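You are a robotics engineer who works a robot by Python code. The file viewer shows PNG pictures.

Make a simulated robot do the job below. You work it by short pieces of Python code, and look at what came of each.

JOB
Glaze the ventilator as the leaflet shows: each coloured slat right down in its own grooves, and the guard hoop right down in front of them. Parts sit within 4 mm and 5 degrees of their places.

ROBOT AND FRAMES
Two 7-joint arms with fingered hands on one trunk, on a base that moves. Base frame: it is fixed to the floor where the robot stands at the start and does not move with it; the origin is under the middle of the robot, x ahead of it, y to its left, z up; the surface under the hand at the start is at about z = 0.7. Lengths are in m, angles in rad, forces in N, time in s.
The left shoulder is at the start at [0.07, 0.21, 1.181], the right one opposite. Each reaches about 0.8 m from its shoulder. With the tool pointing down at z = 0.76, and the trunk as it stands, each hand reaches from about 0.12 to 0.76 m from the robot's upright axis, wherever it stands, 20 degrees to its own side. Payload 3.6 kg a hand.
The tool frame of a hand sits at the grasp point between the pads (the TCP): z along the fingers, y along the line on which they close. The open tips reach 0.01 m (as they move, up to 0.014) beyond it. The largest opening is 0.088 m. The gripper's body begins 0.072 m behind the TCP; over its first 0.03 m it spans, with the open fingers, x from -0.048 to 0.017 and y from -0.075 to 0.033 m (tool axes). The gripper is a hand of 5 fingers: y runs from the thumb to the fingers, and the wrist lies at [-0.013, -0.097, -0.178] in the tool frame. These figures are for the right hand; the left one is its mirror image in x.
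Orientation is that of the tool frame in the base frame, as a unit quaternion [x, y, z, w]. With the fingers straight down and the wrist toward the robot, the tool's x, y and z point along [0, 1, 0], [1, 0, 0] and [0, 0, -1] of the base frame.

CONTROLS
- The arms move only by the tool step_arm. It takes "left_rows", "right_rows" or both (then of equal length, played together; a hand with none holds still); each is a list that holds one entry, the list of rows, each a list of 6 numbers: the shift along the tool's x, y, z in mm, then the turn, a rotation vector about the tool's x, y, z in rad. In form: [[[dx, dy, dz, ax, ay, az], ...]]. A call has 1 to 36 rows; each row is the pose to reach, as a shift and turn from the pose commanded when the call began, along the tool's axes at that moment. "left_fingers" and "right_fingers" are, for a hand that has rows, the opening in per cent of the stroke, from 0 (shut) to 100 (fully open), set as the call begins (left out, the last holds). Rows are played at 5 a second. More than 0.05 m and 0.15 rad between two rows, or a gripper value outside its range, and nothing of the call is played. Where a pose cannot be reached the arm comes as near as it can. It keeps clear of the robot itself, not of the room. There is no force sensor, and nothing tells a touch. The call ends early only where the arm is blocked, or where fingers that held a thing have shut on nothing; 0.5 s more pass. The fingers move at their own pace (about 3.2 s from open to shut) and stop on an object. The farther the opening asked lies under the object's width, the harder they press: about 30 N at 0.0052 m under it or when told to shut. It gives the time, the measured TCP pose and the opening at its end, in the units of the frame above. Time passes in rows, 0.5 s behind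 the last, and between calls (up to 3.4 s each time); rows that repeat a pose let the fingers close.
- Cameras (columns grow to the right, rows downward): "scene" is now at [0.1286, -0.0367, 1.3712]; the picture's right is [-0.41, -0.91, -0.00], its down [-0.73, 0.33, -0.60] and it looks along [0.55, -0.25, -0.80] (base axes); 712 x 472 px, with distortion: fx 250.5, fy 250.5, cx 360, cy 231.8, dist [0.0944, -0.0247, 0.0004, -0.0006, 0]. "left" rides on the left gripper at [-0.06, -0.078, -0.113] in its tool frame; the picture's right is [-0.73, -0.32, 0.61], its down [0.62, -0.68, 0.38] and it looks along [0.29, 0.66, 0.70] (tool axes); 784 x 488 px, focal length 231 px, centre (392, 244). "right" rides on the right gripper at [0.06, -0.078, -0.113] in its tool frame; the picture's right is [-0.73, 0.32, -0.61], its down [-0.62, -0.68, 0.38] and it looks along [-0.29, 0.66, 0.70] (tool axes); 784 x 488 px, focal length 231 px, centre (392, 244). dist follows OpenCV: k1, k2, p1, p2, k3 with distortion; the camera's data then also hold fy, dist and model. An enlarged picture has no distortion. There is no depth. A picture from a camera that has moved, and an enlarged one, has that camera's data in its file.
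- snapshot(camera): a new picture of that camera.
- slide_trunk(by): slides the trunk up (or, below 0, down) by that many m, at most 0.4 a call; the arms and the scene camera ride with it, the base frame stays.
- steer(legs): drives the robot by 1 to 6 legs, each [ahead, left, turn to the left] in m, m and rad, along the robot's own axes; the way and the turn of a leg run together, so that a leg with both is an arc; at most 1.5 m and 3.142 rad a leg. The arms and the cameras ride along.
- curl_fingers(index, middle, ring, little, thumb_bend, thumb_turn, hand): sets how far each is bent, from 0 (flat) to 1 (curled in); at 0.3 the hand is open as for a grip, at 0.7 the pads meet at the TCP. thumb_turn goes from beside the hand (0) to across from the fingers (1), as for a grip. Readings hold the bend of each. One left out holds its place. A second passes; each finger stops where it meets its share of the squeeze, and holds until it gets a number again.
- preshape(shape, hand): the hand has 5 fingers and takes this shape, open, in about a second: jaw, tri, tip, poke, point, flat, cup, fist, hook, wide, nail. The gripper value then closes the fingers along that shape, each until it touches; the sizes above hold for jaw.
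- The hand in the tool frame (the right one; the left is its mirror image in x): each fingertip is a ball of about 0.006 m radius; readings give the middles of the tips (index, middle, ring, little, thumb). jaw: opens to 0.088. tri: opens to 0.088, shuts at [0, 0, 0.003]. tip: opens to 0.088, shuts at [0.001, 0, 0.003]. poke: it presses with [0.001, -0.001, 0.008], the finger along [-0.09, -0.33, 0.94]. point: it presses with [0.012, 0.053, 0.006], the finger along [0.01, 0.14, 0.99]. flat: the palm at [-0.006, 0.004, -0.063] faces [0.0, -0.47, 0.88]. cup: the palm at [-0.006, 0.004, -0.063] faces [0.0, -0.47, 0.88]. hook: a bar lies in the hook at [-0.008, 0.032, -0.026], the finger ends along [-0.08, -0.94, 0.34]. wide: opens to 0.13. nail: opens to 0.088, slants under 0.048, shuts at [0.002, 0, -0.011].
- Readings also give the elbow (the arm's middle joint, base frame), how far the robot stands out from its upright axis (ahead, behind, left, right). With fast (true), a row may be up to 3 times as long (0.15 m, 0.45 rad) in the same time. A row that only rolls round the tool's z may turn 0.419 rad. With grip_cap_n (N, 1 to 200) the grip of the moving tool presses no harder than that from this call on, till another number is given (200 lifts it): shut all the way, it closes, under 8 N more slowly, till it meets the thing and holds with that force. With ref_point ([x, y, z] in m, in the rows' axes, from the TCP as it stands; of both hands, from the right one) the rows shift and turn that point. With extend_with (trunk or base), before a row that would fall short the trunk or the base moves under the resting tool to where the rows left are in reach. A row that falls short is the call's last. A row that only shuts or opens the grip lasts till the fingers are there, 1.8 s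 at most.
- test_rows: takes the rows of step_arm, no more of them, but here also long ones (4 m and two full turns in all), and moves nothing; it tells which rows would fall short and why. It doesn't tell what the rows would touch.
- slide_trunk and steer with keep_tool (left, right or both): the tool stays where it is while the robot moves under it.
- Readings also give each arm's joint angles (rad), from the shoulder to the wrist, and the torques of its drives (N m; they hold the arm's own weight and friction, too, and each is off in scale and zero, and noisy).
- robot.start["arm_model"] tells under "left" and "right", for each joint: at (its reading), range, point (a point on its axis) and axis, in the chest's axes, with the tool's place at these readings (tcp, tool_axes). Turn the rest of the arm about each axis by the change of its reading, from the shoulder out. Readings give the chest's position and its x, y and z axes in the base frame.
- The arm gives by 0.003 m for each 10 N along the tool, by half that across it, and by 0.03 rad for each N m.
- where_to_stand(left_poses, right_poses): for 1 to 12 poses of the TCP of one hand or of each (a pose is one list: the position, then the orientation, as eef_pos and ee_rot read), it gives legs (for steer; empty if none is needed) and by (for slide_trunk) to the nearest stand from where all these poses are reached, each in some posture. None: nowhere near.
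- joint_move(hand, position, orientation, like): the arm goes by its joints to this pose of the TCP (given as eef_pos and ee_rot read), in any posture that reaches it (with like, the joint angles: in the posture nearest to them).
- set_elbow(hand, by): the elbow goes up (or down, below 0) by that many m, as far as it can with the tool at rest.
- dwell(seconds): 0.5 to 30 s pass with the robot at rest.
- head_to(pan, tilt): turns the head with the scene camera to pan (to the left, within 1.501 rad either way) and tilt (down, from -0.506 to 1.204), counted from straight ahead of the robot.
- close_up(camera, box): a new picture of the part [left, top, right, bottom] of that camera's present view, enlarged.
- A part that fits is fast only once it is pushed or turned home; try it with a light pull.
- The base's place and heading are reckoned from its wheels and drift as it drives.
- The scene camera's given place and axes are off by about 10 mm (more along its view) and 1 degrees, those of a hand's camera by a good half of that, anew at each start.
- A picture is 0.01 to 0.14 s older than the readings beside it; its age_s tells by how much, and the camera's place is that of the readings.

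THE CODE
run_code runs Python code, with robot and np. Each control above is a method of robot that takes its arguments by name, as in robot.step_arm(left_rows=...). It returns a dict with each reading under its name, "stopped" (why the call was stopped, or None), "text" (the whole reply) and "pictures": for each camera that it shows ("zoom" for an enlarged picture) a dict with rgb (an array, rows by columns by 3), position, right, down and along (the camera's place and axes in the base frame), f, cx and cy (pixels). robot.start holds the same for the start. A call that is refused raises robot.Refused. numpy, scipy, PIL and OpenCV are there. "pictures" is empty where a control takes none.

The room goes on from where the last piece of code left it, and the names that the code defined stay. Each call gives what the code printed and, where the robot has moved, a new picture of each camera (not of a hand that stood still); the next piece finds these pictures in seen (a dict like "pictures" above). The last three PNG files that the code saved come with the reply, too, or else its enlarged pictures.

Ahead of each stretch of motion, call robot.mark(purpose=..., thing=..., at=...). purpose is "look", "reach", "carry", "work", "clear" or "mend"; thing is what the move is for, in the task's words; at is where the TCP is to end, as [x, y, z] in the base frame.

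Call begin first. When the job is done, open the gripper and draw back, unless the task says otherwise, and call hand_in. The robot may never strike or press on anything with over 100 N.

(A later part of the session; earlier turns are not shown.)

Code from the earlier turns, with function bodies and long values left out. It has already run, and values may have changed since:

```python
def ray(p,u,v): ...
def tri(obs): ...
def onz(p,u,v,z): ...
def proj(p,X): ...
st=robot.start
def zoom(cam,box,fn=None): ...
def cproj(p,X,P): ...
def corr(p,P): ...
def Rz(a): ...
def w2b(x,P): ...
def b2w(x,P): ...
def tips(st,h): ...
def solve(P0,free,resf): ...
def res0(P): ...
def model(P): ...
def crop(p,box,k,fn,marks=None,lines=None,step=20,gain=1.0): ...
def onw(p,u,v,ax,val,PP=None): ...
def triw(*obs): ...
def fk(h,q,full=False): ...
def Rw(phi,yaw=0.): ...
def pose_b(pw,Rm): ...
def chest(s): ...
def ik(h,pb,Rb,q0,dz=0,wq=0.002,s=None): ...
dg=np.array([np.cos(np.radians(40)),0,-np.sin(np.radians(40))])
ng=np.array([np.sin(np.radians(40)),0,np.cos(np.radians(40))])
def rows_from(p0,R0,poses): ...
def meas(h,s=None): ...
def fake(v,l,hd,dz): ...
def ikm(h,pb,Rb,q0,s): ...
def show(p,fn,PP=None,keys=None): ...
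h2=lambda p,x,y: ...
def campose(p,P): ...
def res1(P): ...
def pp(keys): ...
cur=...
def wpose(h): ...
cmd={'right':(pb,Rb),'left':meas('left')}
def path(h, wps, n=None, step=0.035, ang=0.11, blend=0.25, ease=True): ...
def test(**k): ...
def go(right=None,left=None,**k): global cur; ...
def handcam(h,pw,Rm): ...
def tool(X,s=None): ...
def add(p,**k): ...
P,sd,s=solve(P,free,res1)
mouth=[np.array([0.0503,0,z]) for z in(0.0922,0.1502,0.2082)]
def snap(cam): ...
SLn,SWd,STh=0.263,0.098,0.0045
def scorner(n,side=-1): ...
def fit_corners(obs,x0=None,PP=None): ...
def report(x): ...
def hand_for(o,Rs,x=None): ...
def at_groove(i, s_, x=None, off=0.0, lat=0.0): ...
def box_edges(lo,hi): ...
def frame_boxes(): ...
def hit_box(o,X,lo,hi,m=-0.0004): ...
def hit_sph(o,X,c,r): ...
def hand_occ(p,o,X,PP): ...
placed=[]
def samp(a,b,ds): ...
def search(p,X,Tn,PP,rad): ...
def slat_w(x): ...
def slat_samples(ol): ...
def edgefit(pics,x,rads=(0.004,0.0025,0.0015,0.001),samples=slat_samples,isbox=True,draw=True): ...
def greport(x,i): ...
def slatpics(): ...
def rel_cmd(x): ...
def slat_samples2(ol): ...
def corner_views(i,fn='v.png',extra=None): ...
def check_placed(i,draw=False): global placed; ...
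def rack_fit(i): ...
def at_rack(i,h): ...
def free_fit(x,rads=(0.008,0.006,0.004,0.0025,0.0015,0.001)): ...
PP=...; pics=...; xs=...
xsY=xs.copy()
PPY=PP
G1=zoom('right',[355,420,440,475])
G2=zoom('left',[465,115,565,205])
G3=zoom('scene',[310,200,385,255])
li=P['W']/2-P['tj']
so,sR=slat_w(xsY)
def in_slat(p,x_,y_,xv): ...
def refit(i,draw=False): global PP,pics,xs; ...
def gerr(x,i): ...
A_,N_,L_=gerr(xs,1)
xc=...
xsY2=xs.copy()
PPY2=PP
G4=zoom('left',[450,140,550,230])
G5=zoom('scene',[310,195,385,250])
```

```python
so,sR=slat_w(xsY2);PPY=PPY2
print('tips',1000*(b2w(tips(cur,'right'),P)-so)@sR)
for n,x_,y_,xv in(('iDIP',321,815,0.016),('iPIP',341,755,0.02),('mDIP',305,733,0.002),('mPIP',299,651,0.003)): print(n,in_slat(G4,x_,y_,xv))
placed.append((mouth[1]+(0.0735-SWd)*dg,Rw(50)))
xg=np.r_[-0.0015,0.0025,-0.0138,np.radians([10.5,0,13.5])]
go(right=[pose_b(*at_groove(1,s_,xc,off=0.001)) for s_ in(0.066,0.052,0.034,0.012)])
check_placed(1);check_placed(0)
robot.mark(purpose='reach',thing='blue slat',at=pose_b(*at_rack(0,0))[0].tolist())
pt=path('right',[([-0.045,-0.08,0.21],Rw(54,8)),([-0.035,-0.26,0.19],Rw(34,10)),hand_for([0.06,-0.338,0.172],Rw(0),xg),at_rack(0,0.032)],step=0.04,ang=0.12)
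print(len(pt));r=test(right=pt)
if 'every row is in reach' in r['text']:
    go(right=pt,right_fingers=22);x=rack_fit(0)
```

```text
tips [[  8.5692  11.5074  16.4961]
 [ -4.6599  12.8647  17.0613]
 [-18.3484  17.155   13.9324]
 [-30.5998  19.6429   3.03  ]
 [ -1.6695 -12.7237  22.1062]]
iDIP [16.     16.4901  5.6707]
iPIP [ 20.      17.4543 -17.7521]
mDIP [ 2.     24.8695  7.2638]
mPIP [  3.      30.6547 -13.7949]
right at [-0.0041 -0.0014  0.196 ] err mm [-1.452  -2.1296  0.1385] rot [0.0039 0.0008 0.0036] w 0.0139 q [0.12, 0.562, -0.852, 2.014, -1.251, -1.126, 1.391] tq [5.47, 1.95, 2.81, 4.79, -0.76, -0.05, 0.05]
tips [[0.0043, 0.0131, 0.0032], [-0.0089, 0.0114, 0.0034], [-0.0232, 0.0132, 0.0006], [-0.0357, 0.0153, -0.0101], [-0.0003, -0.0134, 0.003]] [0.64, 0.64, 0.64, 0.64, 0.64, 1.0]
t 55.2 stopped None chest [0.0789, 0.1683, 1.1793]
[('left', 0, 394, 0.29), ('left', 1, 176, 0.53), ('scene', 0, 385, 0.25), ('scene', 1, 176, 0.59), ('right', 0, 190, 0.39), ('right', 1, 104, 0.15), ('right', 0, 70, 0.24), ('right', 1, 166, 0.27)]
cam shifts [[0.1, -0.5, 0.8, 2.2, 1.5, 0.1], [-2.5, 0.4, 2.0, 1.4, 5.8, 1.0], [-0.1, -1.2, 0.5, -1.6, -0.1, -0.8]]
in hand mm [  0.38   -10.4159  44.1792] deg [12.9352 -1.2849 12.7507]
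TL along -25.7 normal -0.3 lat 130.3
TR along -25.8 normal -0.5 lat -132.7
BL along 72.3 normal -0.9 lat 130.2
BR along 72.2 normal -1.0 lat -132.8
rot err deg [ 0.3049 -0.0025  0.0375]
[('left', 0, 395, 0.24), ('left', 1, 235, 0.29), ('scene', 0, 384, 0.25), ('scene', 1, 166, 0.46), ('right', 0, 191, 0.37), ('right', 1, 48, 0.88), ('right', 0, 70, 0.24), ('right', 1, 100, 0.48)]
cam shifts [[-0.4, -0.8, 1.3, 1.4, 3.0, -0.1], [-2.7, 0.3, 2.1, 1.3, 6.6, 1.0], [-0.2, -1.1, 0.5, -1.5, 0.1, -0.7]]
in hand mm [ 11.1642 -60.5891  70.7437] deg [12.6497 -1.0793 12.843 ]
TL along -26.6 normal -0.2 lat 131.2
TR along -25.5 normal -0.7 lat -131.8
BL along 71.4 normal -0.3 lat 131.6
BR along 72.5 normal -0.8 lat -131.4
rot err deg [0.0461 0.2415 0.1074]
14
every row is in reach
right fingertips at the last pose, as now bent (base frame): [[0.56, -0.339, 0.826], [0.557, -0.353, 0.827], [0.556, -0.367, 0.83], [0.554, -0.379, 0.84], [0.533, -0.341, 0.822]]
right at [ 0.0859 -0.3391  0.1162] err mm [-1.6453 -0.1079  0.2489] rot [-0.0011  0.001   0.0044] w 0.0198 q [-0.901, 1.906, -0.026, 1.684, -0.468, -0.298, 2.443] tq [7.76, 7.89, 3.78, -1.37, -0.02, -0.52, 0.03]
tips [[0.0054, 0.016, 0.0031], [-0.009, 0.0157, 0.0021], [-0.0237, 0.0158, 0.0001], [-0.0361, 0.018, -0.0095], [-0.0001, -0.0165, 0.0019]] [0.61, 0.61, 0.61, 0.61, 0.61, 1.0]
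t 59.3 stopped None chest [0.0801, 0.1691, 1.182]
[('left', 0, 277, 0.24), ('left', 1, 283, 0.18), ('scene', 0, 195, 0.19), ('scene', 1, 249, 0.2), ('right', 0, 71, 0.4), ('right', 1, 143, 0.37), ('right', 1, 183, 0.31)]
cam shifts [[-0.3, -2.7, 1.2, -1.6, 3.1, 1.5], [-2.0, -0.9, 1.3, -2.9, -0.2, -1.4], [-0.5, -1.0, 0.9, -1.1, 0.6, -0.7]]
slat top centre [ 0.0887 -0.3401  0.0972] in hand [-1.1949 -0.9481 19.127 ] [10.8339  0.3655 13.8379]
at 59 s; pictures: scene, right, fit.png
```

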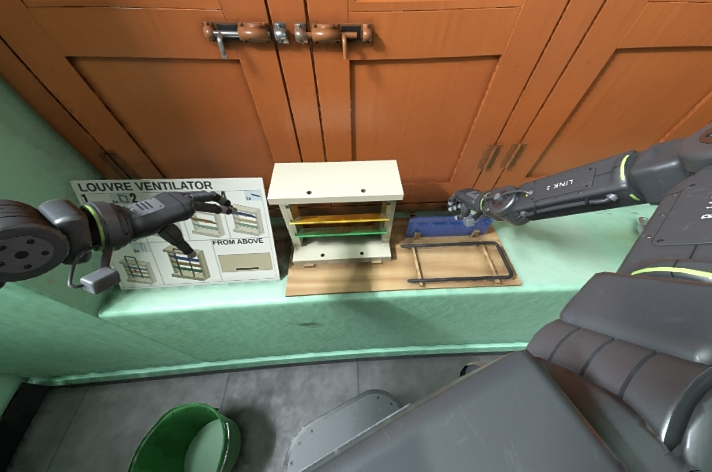

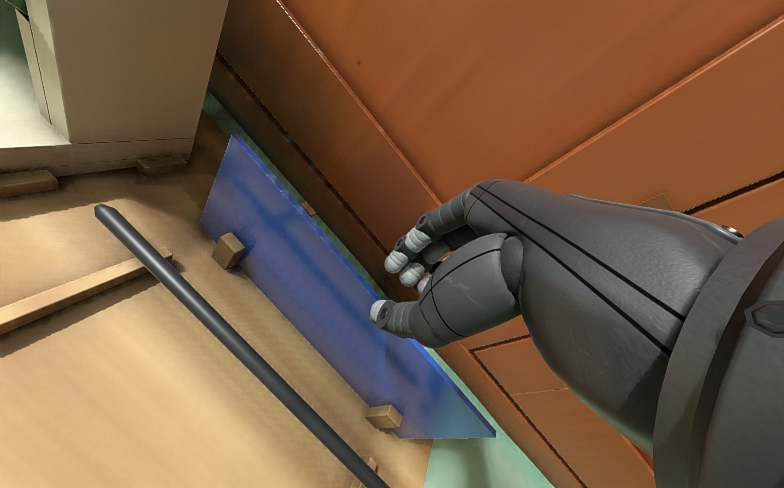

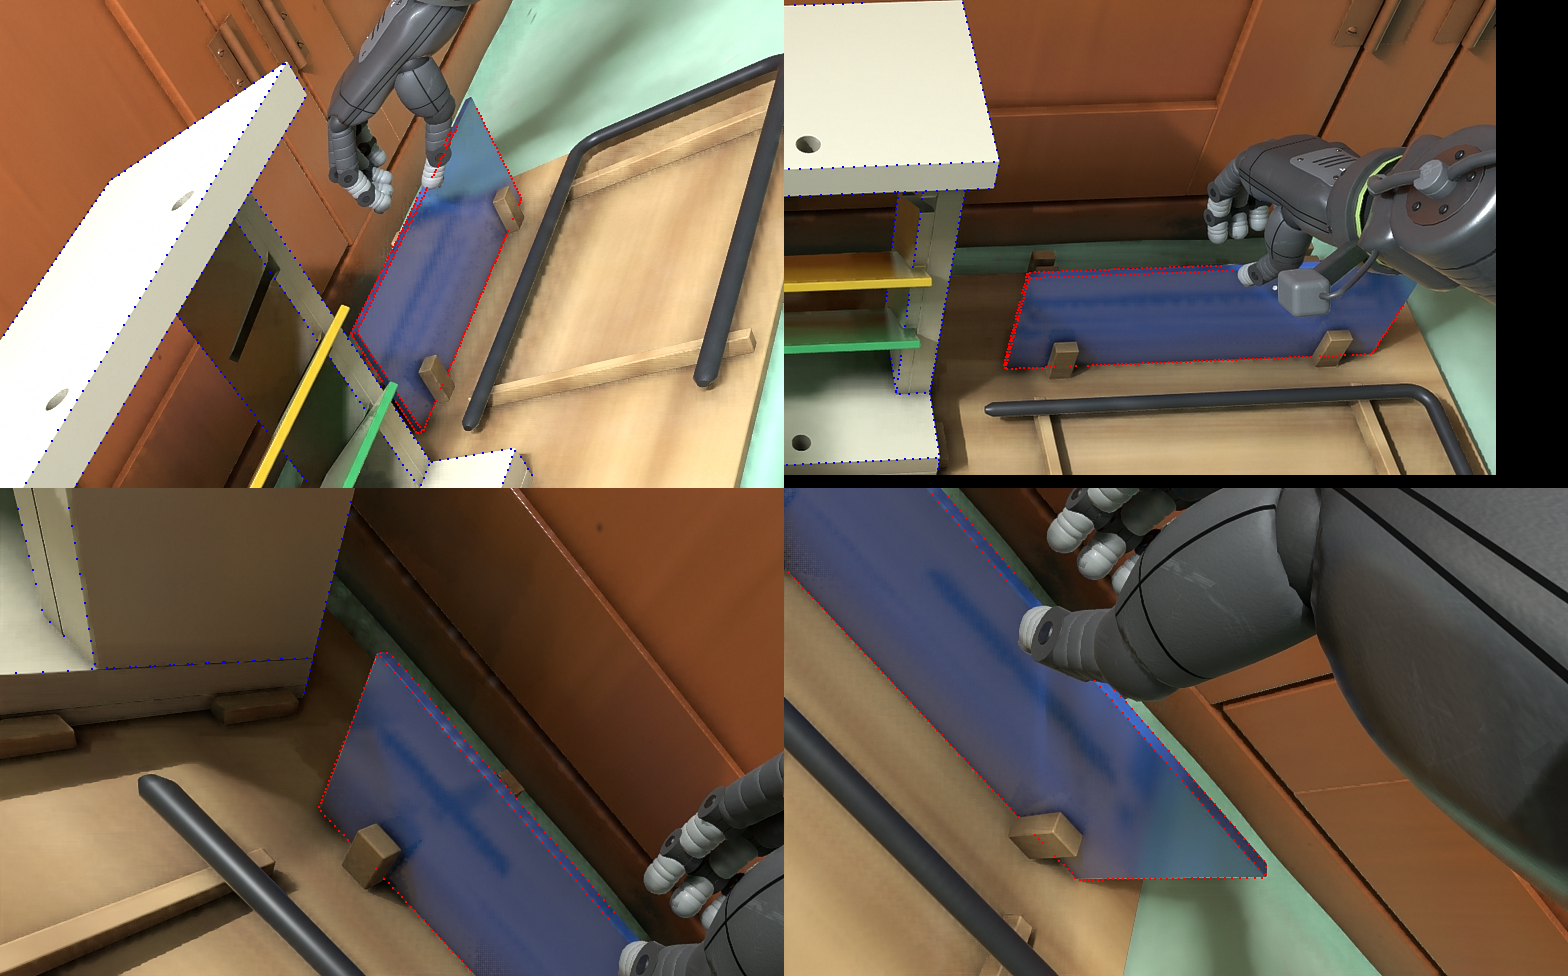

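```python
print(b2w(cur['right_elbow'],P))
def tilt_pose(a_,th,n_=0.,lat=0.,x=None): # leading edge centre at (a_,n_), slat th degrees flatter than the groove
    Rs=Rw(50+th);lead=mouth[2]+a_*dg+n_*ng+[0,lat,0]
    return hand_for(lead-Rs[:,2]*SWd,Rs,x)
xe=np.r_[-0.0015,0.003,-0.014,np.radians([13,-1,13])]
seq=[at_rack(0,0),at_rack(0,0.05),hand_for([0.0,-0.335,0.19],Rw(16),xe),hand_for([-0.075,-0.25,0.225],Rw(40),xe),hand_for([-0.075,-0.06,0.265],Rw(56),xe),tilt_pose(-0.018,8,x=xe),tilt_pose(0.015,8,x=xe),([0.007,0,0.179],Rw(72))]
r=test(right=path('right',seq,n=36))
print([k for k in r if k not in st])
```

```text
[-0.2035 -0.4425  0.5093]
right hand would fall short: row 18, 19, 20, 21, 22, 23, 24, 25, 26, 27, 28, 29, 30, 31, 32, 33, 34, 35, 36 (row 18: joint 6 at its end (1 is at the shoulder); short by 0.018 m and 0.035 rad; another posture of the arm reaches the last pose; with extend_with the robot looks for a place from which the rows are in reach)
right fingertips at the last pose, as now bent (base frame): [[0.603, 0.005, 0.905], [0.597, -0.008, 0.904], [0.59, -0.02, 0.905], [0.577, -0.029, 0.91], [0.591, 0.004, 0.874]]
['right hand would fall short', 'right fingertips at the last pose, as now bent (base frame)']
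at 59 s; pictures: scene
```

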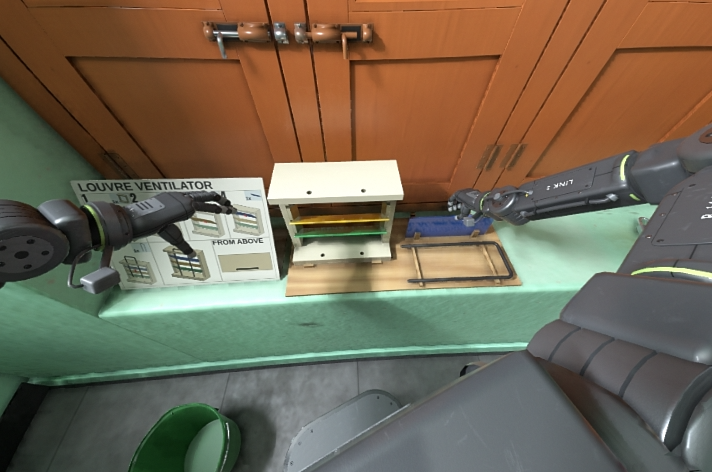

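```python
qq=np.array([0.105,0.585,-0.873,2.119,-1.22,-1.145,1.292])
for w in seq[3:]: print(ik('right',*pose_b(*w),qq))
cur=robot.set_elbow(hand='right',by=-0.21)
print(cur['stopped'],cur['right_joint angles'],b2w(cur['right_elbow'],P),wpose('right')[0],cur['time'])
r=test(right=path('right',seq,n=36))
```

```text
(array([ 0.4388,  1.6326, -1.612 ,  2.3872, -1.1463, -1.4137,  2.1644]), np.float64(0.0005198428465523112))
(array([-0.049 ,  0.7831, -0.8445,  2.3297, -1.374 , -1.2397,  1.3763]), np.float64(9.541238379209093e-06))
(array([ 0.1186,  0.5804, -0.8824,  2.1757, -1.3564, -1.1824,  1.2792]), np.float64(3.811380001761232e-06))
(array([ 0.1524,  0.5815, -0.8735,  2.0612, -1.3624, -1.1504,  1.3799]), np.float64(8.081539574238916e-06))
(array([ 0.181 ,  0.4518, -0.9249,  1.7386, -1.5237, -1.3101,  1.7561]), np.float64(3.060390852201551e-05))
None [-1.084, 1.669, 0.386, 1.688, 0.239, -0.264, 1.492] [-0.2409 -0.4733  0.4626] [ 0.0859 -0.3392  0.1157] 60.8
right hand would fall short: row 18, 19, 20, 21, 22, 23, 24, 25, 26, 27, 28, 29, 30, 31, 32, 33, 34, 35, 36 (row 18: joint 6 at its end (1 is at the shoulder); short by 0.018 m and 0.035 rad; another posture of the arm reaches the last pose; with extend_with the robot looks for a place from which the rows are in reach)
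right fingertips at the last pose, as now bent (base frame): [[0.603, 0.005, 0.905], [0.597, -0.008, 0.904], [0.59, -0.02, 0.905], [0.577, -0.029, 0.91], [0.591, 0.004, 0.874]]
at 61 s; pictures: scene
```

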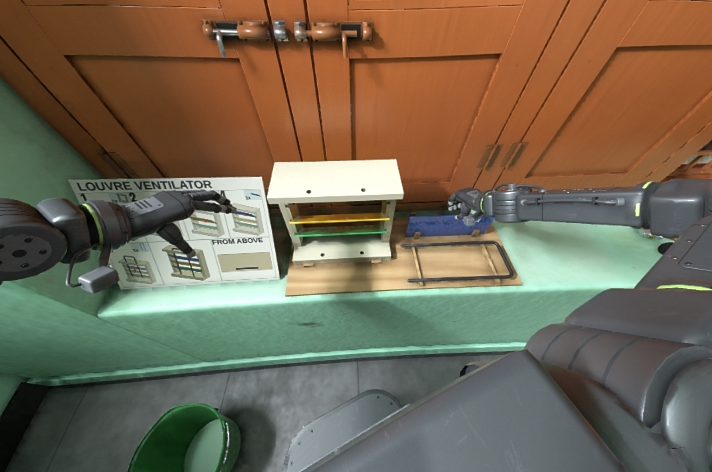

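```python
print(cur['text'][:400])
def tq(seq,n=36,**k):
    r=robot.test_rows(right_rows=[rows_from(*cmd['right'],path('right',seq,n=n,**k))]);return r['text'].split('\n')[0][:260]
end=[tilt_pose(-0.018,8,x=xe),tilt_pose(0.015,8,x=xe),([0.007,0,0.179],Rw(72))]
cands={
'a':[hand_for([0.0,-0.335,0.16],Rw(10),xe),hand_for([-0.04,-0.26,0.17],Rw(22),xe),hand_for([-0.06,-0.08,0.2],Rw(40),xe),hand_for([-0.07,-0.01,0.26],Rw(56),xe)],
'b':[hand_for([0.02,-0.335,0.228],Rw(14),xe),hand_for([-0.065,-0.25,0.232],Rw(34),xe),hand_for([-0.065,-0.06,0.255],Rw(48),xe)],
'c':[hand_for([0.03,-0.335,0.16],Rw(30),xe),hand_for([-0.03,-0.33,0.17],Rw(55),xe),hand_for([-0.07,-0.27,0.2],Rw(58),xe),hand_for([-0.07,-0.05,0.26],Rw(58),xe)],
'd':[hand_for([0.0,-0.335,0.17],Rw(0),xe),hand_for([-0.03,-0.26,0.18],Rw(5),xe),hand_for([-0.05,-0.06,0.2],Rw(25),xe),hand_for([-0.07,-0.0,0.26],Rw(56),xe)],
'e':[hand_for([0.01,-0.335,0.17],Rw(20,15),xe),hand_for([-0.045,-0.26,0.2],Rw(38,20),xe),hand_for([-0.075,-0.06,0.255],Rw(54,5),xe)],
}
for k,v in cands.items(): print(k,tq([at_rack(0,0),at_rack(0,0.05)]+v+end))
```

```text
time: 60.8
left_eef_pos: [0.5735, 0.2473, 1.0228]
left_ee_rot: [0.954, 0.246, 0.042, 0.168]
left_gripper_width: 0.0877
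left_shape: jaw
left_bend: [0.3, 0.3, 0.3, 0.3, 0.3, 0.97]
left_fingertips: [[-0.0054, 0.0488, 0.0018], [0.0089, 0.0503, 0.0025], [0.0243, 0.0496, -0.0008], [0.036, 0.048, -0.0156], [-0.0005, -0.05, 0.0013]]
left_joint angles: [1.682, 1.009, -1.775, 2.047, 1.628, -0.452, -0.065]
l
a every row is in reach
b every row is in reach
c every row is in reach
d every row is in reach
e every row is in reach
at 61 s; pictures: scene
```

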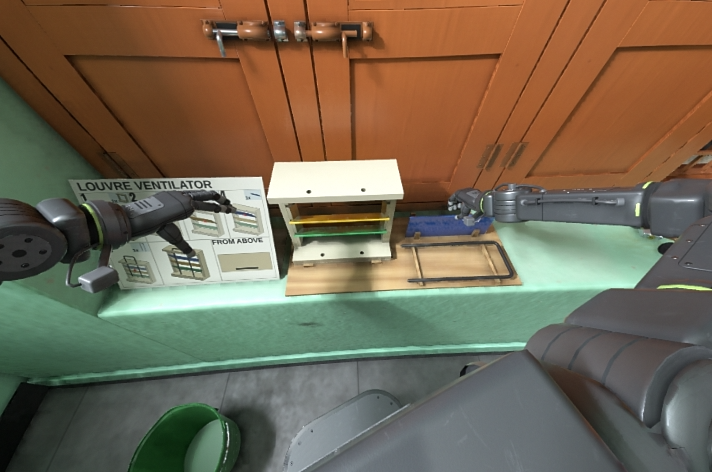

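```python
def at_rack(i,h): return hand_for([0.0887+0.0342*i,-0.3401,SWd+h],Rw(0),xg)
go(right=path('right',[at_rack(0,0)],n=4))
go(right=[cmd['right']],right_fingers=0)
robot.mark(purpose='carry',thing='blue slat',at=pose_b(*tilt_pose(0.015,8,x=xe))[0].tolist())
go(right=path('right',[at_rack(0,0.05)],n=4))
xs=free_fit(xg)
```

```text
right at [ 0.0875 -0.3386  0.0836] err mm [-0.9242  0.3138 -0.3511] rot [-0.0035  0.0002  0.0013] w 0.0198 q [-1.166, 1.934, 0.155, 1.6, -0.621, -0.342, 2.621] tq [7.43, 5.04, 3.62, -1.92, -0.02, -0.52, 0.1]
tips [[0.0054, 0.016, 0.0031], [-0.009, 0.0157, 0.0021], [-0.0237, 0.0158, 0.0001], [-0.0361, 0.018, -0.0095], [-0.0001, -0.0165, 0.0019]] [0.61, 0.61, 0.61, 0.61, 0.61, 1.0]
t 62.2 stopped None chest [0.0795, 0.167, 1.1821]
right at [ 0.0876 -0.339   0.0831] err mm [-0.8728 -0.0953 -0.8511] rot [-0.0029  0.0019  0.0042] w 0.0007 q [-1.168, 1.932, 0.159, 1.599, -0.623, -0.339, 2.621] tq [8.53, 4.6, 4.63, -2.24, -0.09, -0.86, 0.15]
tips [[0.0049, 0.0071, 0.0028], [-0.0066, 0.0054, 0.0031], [-0.0233, 0.0028, -0.0002], [-0.0354, 0.0031, -0.0098], [0.0026, -0.0051, 0.0018]] [0.7, 0.7, 0.71, 0.71, 0.7, 1.0]
t 64.1 stopped None chest [0.0797, 0.1668, 1.1821]
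right at [ 0.087  -0.3389  0.135 ] err mm [-1.4474  0.0035  1.0489] rot [-0.0037  0.0003  0.0028] w 0.0007 q [-0.796, 1.963, -0.138, 1.716, -0.49, -0.298, 2.522] tq [9.26, 9.44, 4.63, -2.3, -0.13, -0.73, 0.1]
tips [[0.0049, 0.0071, 0.0028], [-0.007, 0.0041, 0.0032], [-0.0226, 0.0007, 0.0003], [-0.0354, 0.0031, -0.0098], [0.0008, -0.0045, 0.0017]] [0.69, 0.71, 0.72, 0.71, 0.7, 1.0]
t 65.6 stopped None chest [0.0799, 0.1666, 1.1821]
[('left', 0, 246, 0.28), ('left', 1, 139, 0.18), ('scene', 0, 116, 0.18), ('scene', 1, 166, 0.33), ('right', 0, 62, 0.43), ('right', 1, 74, 0.46), ('right', 1, 116, 0.26)]
cam shifts [[0.3, -2.1, 2.2, 0.8, 2.1, 1.6], [0.1, 2.3, 1.9, 3.4, -7.9, 0.8], [0.7, -0.2, 0.7, 0.0, -1.4, -1.7]]
[('left', 0, 250, 0.24), ('left', 1, 148, 0.15), ('scene', 0, 120, 0.15), ('scene', 1, 231, 0.27), ('right', 0, 66, 0.28), ('right', 1, 136, 0.71), ('right', 1, 145, 0.51)]
cam shifts [[0.4, -2.9, 1.7, -1.3, 2.1, 1.7], [-2.2, 0.5, 1.5, 1.4, -0.9, 0.3], [-0.2, 0.2, 0.2, 0.7, -0.2, -1.3]]
in hand mm [ -1.639    5.2382 -11.5586] deg [10.4785  0.1565 16.3221]
TL [ 0.0964 -0.2081  0.1478]
TR [ 0.0843 -0.4709  0.1469]
BL [ 0.0963 -0.2078  0.0498]
BR [ 0.0842 -0.4705  0.0489]
at 66 s; pictures: scene, right, fit.png
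```

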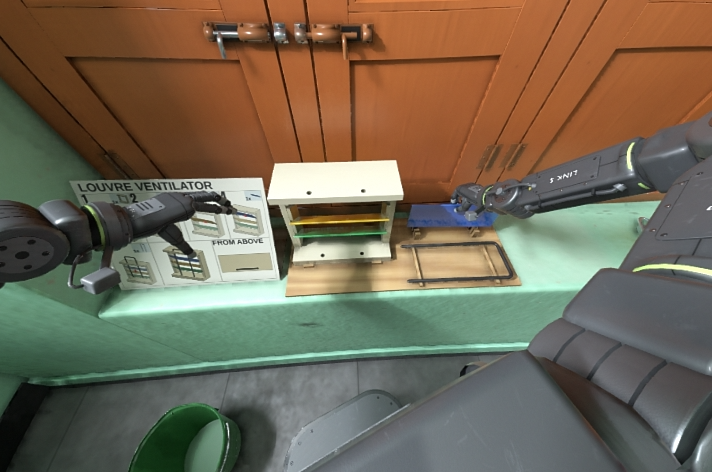

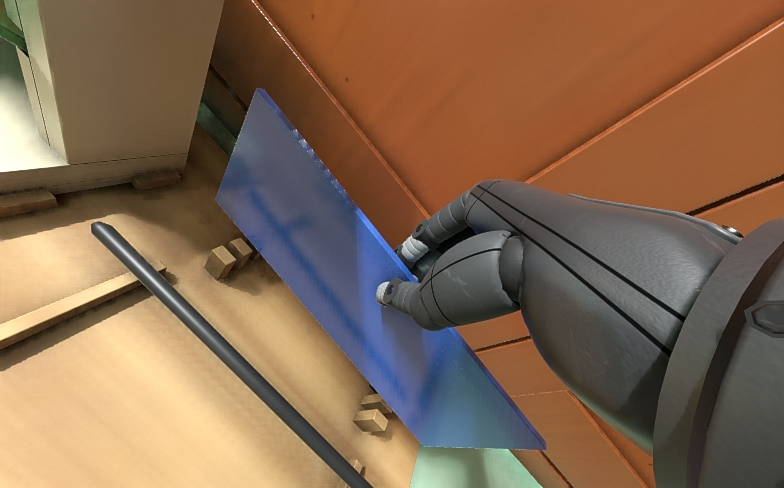

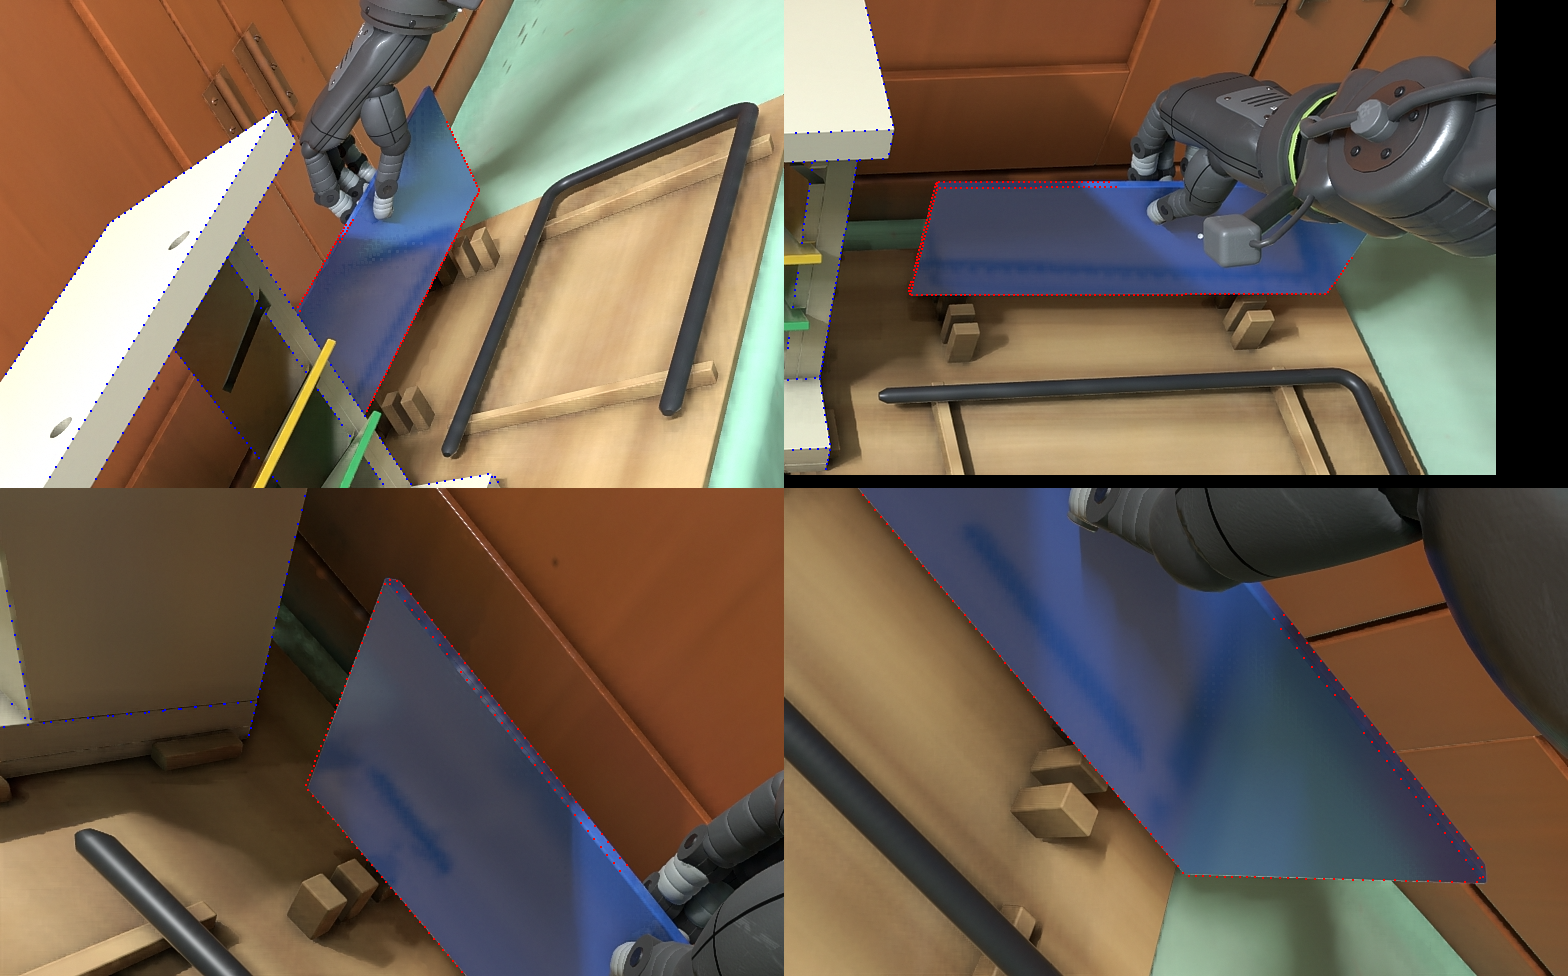

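```python
xe=xs.copy();xe[3]+=np.radians(3);xe[5]-=np.radians(2);xe[1]-=0.001;xe[2]-=0.001
pt=path('right',[hand_for([0.0,-0.335,0.165],Rw(3),xe),hand_for([-0.035,-0.26,0.178],Rw(10),xe),hand_for([-0.055,-0.07,0.205],Rw(30),xe),hand_for([-0.068,-0.005,0.262],Rw(53),xe),tilt_pose(-0.024,8,x=xe)],step=0.03,ang=0.08)
print(len(pt));r=test(right=pt)
if 'every row is in reach' in r['text']:
    go(right=pt);xs=xe.copy()
    def slatpics(): return [zoom('left',[380,110,590,320]),zoom('scene',[265,165,410,270]),zoom('right',[100,40,420,300]),zoom('right',[260,290,580,488])]
    pics=slatpics();xs,PP=edgefit(pics,xs,rads=(0.006,0.004,0.003),draw=False);refit(2,True);corner_views(2)
```

```text
23
every row is in reach
right fingertips at the last pose, as now bent (base frame): [[0.556, 0.026, 0.983], [0.551, 0.013, 0.983], [0.544, 0.0, 0.985], [0.532, -0.009, 0.993], [0.549, 0.021, 0.973]]
right at [-0.0416 -0.0002  0.2655] err mm [-0.861  -1.0924 -1.7814] rot [-0.002   0.0027 -0.0027] w 0.0002 q [0.061, 0.539, -0.838, 2.203, -1.389, -1.14, 1.208] tq [5.71, 2.11, 3.37, 5.62, -1.39, 0.17, 0.1]
tips [[0.0049, 0.0071, 0.0028], [-0.007, 0.0041, 0.0032], [-0.0218, 0.0022, 0.0006], [-0.0354, 0.0031, -0.0098], [-0.0005, -0.0049, 0.0023]] [0.69, 0.7, 0.71, 0.71, 0.7, 1.0]
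t 71.5 stopped None chest [0.079, 0.1702, 1.181]
[('left', 0, 423, 0.3), ('left', 1, 129, 1.92), ('scene', 0, 337, 0.32), ('scene', 1, 175, 0.82), ('right', 0, 40, 0.95), ('right', 1, 98, 0.26), ('right', 0, 26, 0.73), ('right', 1, 120, 0.29)]
cam shifts [[-1.1, -0.8, 1.0, 1.4, 2.3, 1.9], [-3.9, 3.1, -1.6, 23.4, 26.6, -1.4], [0.0, -0.1, -0.6, 0.3, -0.1, -0.4]]
[('left', 0, 423, 0.4), ('left', 1, 131, 0.88), ('scene', 0, 340, 0.43), ('scene', 1, 184, 0.69), ('right', 0, 41, 0.55), ('right', 1, 98, 0.35), ('right', 0, 26, 0.61), ('right', 1, 120, 0.54)]
cam shifts [[0.0, -0.3, 0.2, 2.8, -0.4, 3.0], [-2.2, 2.6, -0.3, 3.7, 4.1, 1.0], [0.0, -1.0, -0.0, -0.9, -0.2, -0.4]]
[('left', 0, 421, 0.35), ('left', 1, 201, 0.45), ('scene', 0, 342, 0.25), ('scene', 1, 240, 0.32), ('right', 0, 42, 0.46), ('right', 1, 99, 0.3), ('right', 0, 23, 0.51), ('right', 1, 121, 0.43)]
cam shifts [[0.0, 0.0, 0.3, 3.3, -0.6, 1.3], [-1.8, 2.8, 0.2, -2.3, -4.5, 1.5], [-0.2, -1.6, 0.6, -2.1, 0.0, 0.0]]
in hand mm [ -1.7936   4.5893 -10.2381] deg [17.0118  0.3714 14.6045]
TL along -117.7 normal -13.6 lat 130.4
TR along -119.3 normal -15.1 lat -132.6
BL along -20.0 normal -6.2 lat 129.8
BR along -21.6 normal -7.7 lat -133.2
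rot err deg [-4.321  -0.3634  0.317 ]
at 72 s; pictures: scene, right, fit.png, v.png
```

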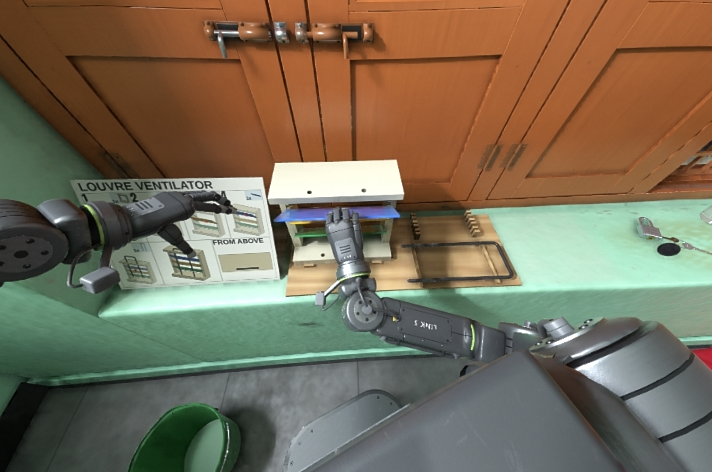

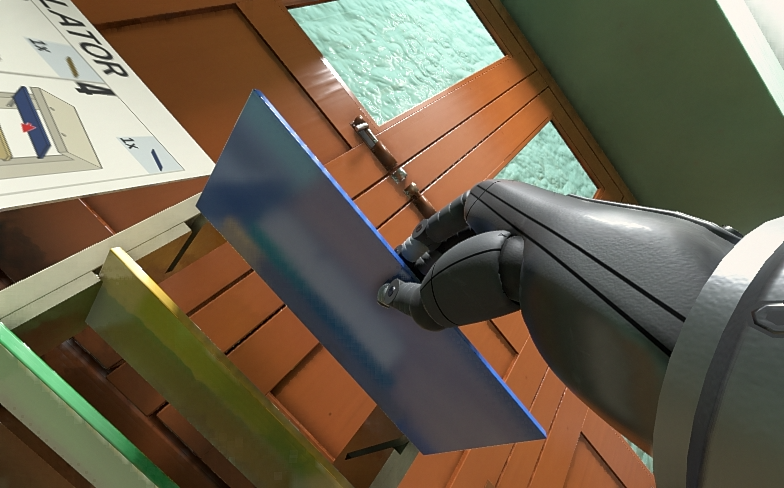

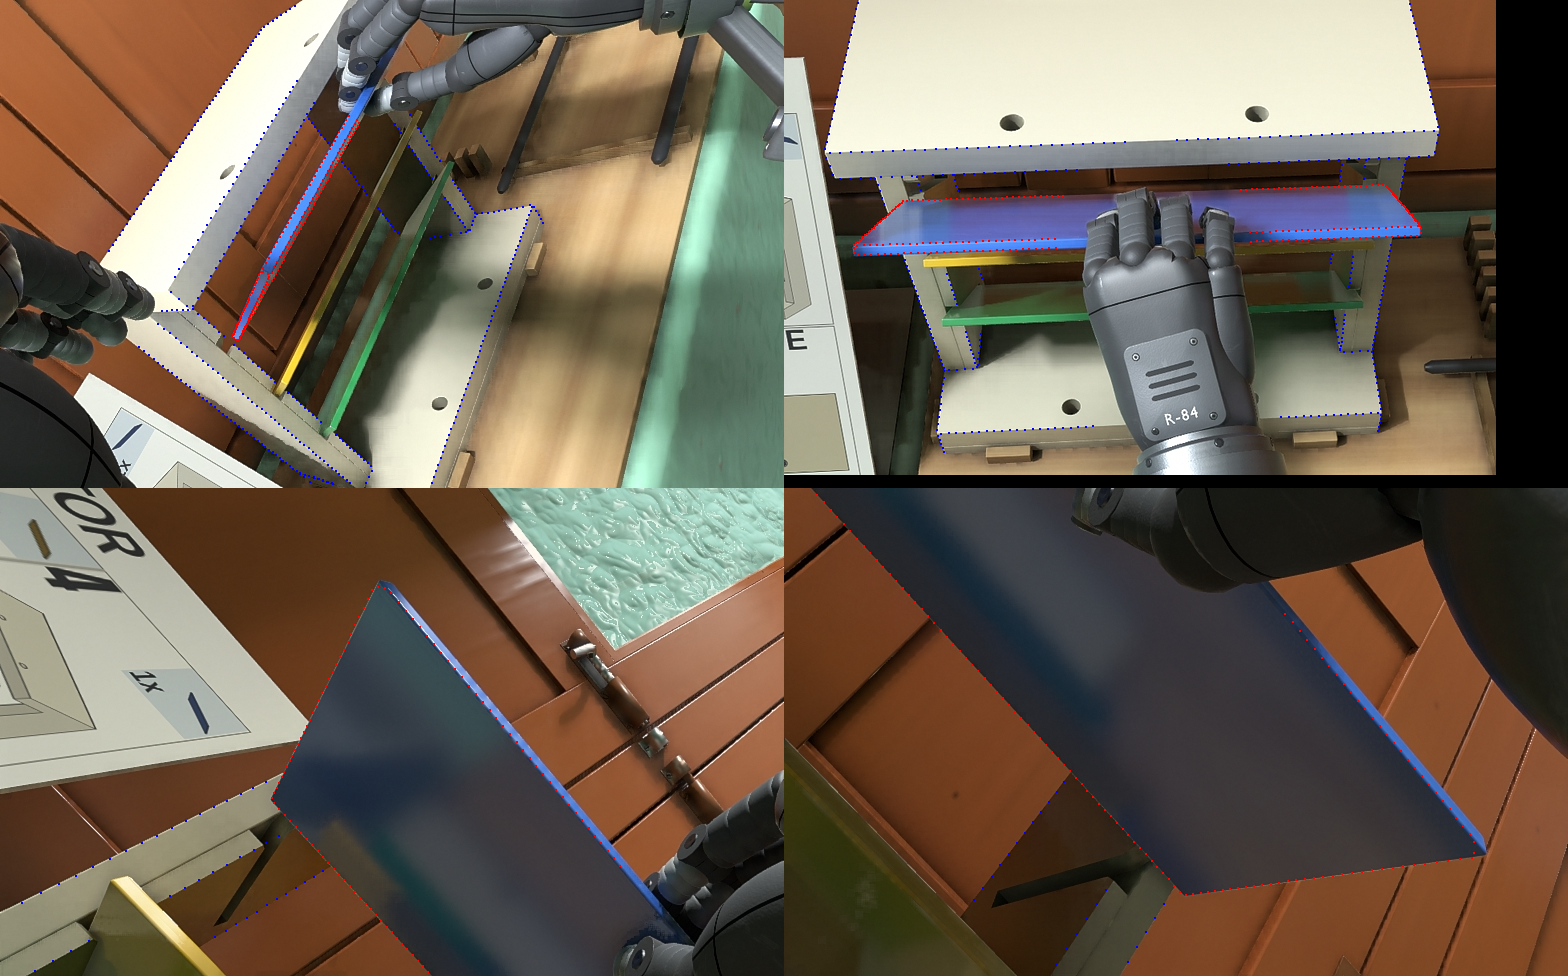

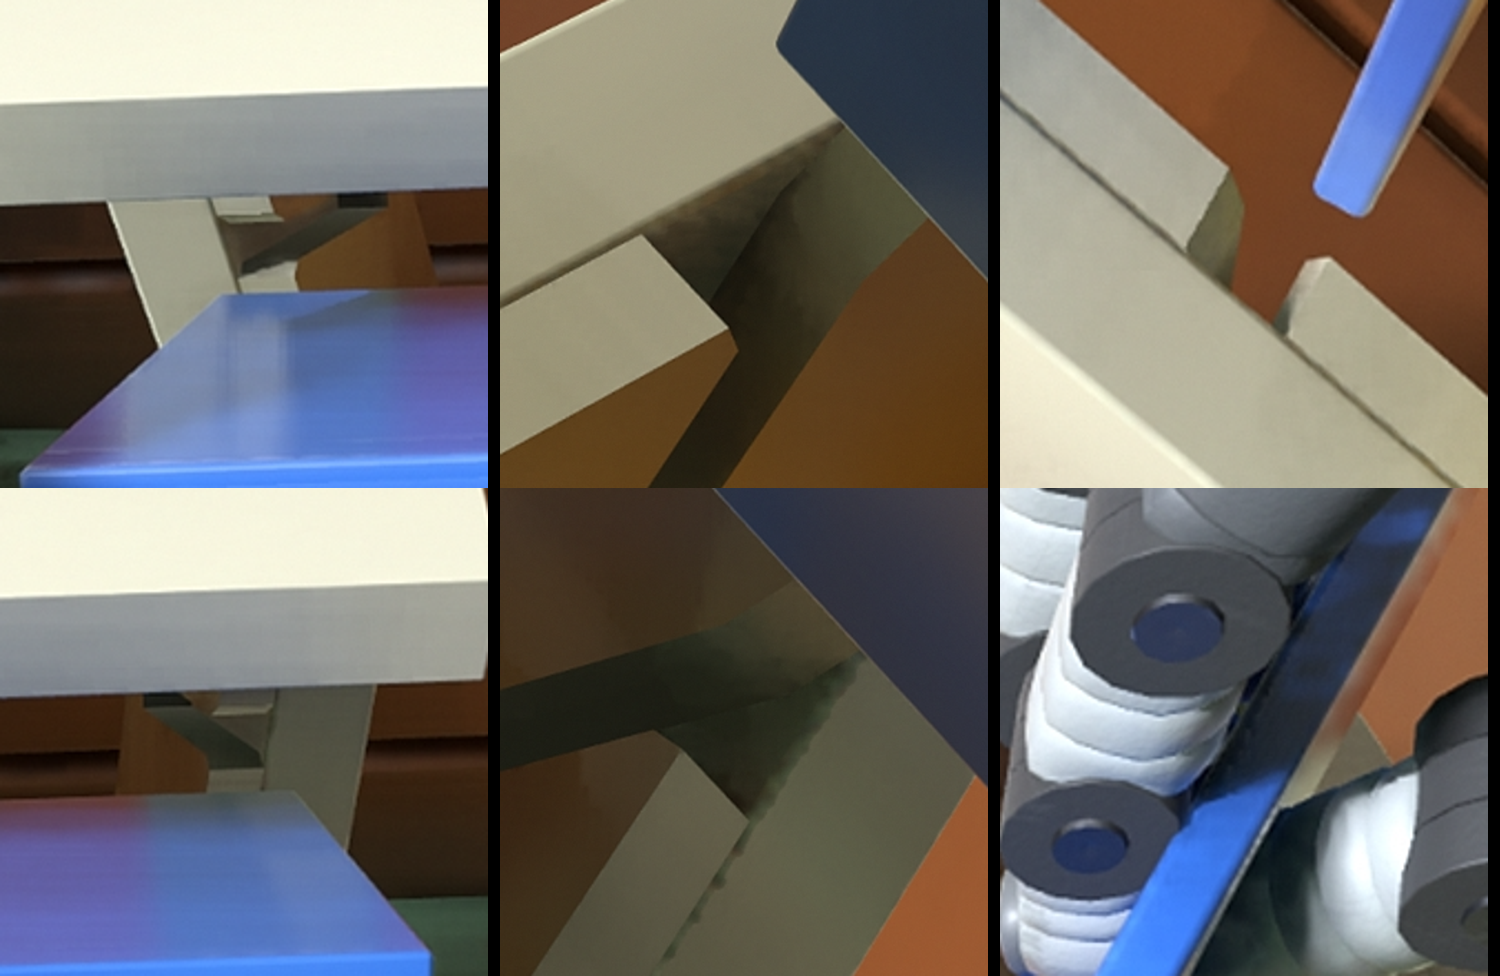

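```python
STh=0.005;SWd=0.0985;SBOX=([-SLn/2,-STh/2+0.0002,0],[SLn/2,STh/2-0.0002,SWd])
for i,dv in enumerate((-0.0017,0.0006,0.001,0.0003,0.003,0.0003)): P['right'+str(i)]+=dv
def slat_samples3(ol):
    near=np.linalg.norm(ol)<0.24
    S=[samp(a,b,0.003) for a,b,n1,n2 in box_edges(*SBOX) if ((ol-a)@n1>0)!=((ol-a)@n2>0) and not(near and a[2]==0 and b[2]==0)]
    return np.concatenate([q[0] for q in S]),np.concatenate([q[1] for q in S])
def refit(i,draw=False,rads=(0.004,0.003,0.002,0.0015,0.001)):
    global xs,PP,pics
    pics=slatpics();xs,PP=edgefit(pics,xs,rads=rads,samples=slat_samples3,draw=draw);greport(xs,i)
xs[2]-=0.002;refit(2)
xc=rel_cmd(xs)
go(right=path('right',[tilt_pose(-0.006,8,n_=-0.0002,x=xc)],n=4))
refit(2,True);corner_views(2)
```

```text
[('left', 0, 421, 0.37), ('left', 1, 131, 0.47), ('scene', 0, 343, 0.26), ('scene', 1, 183, 0.36), ('right', 0, 41, 0.58), ('right', 1, 62, 0.37), ('right', 0, 23, 0.36), ('right', 1, 92, 0.14)]
cam shifts [[-0.1, -0.3, 0.3, 2.3, -0.1, 0.9], [-1.2, 1.9, -0.9, -1.6, -1.0, 1.6], [-0.4, -1.3, 0.4, -1.8, 0.3, 0.2]]
in hand mm [ -1.8547   5.1657 -11.6063] deg [17.0318  0.4388 14.6371]
TL along -119.4 normal -13.5 lat 130.5
TR along -120.7 normal -15.1 lat -132.5
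BL along -21.2 normal -6.1 lat 130.0
BR along -22.4 normal -7.7 lat -133.0
rot err deg [-4.2926 -0.2945  0.3371]
right at [-0.0276  0.0002  0.2554] err mm [-0.1494 -1.7725 -2.2424] rot [-0.0044  0.0033 -0.0032] w 0.0001 q [0.084, 0.553, -0.843, 2.11, -1.478, -1.117, 1.328] tq [6.74, 2.29, 3.18, 5.65, -1.37, -0.04, 0.11]
tips [[0.0061, 0.0067, 0.0033], [-0.007, 0.0041, 0.0032], [-0.0217, 0.0024, 0.0002], [-0.0354, 0.0031, -0.0098], [-0.0005, -0.0049, 0.0023]] [0.69, 0.7, 0.71, 0.71, 0.7, 1.0]
t 73.0 stopped None chest [0.079, 0.1702, 1.181]
[('left', 0, 406, 0.28), ('left', 1, 129, 0.15), ('scene', 0, 332, 0.22), ('scene', 1, 187, 0.17), ('right', 0, 38, 0.68), ('right', 1, 61, 0.18), ('right', 0, 22, 0.38), ('right', 1, 63, 0.36)]
cam shifts [[-0.8, -0.7, 0.7, 1.6, 1.4, 1.3], [-2.0, -0.2, -0.1, -2.0, -1.6, -4.0], [0.1, -0.7, 0.3, -0.6, -0.3, -0.6]]
in hand mm [ -1.6093   6.47   -12.363 ] deg [16.604   0.2257 13.4169]
TL along -102.6 normal -15.9 lat 131.4
TR along -105.4 normal -10.3 lat -131.6
BL along -5.2 normal -1.4 lat 130.6
BR along -8.0 normal 4.2 lat -132.3
rot err deg [-8.421  -0.5218 -1.261 ]
at 73 s; pictures: scene, right, fit.png, v.png
```

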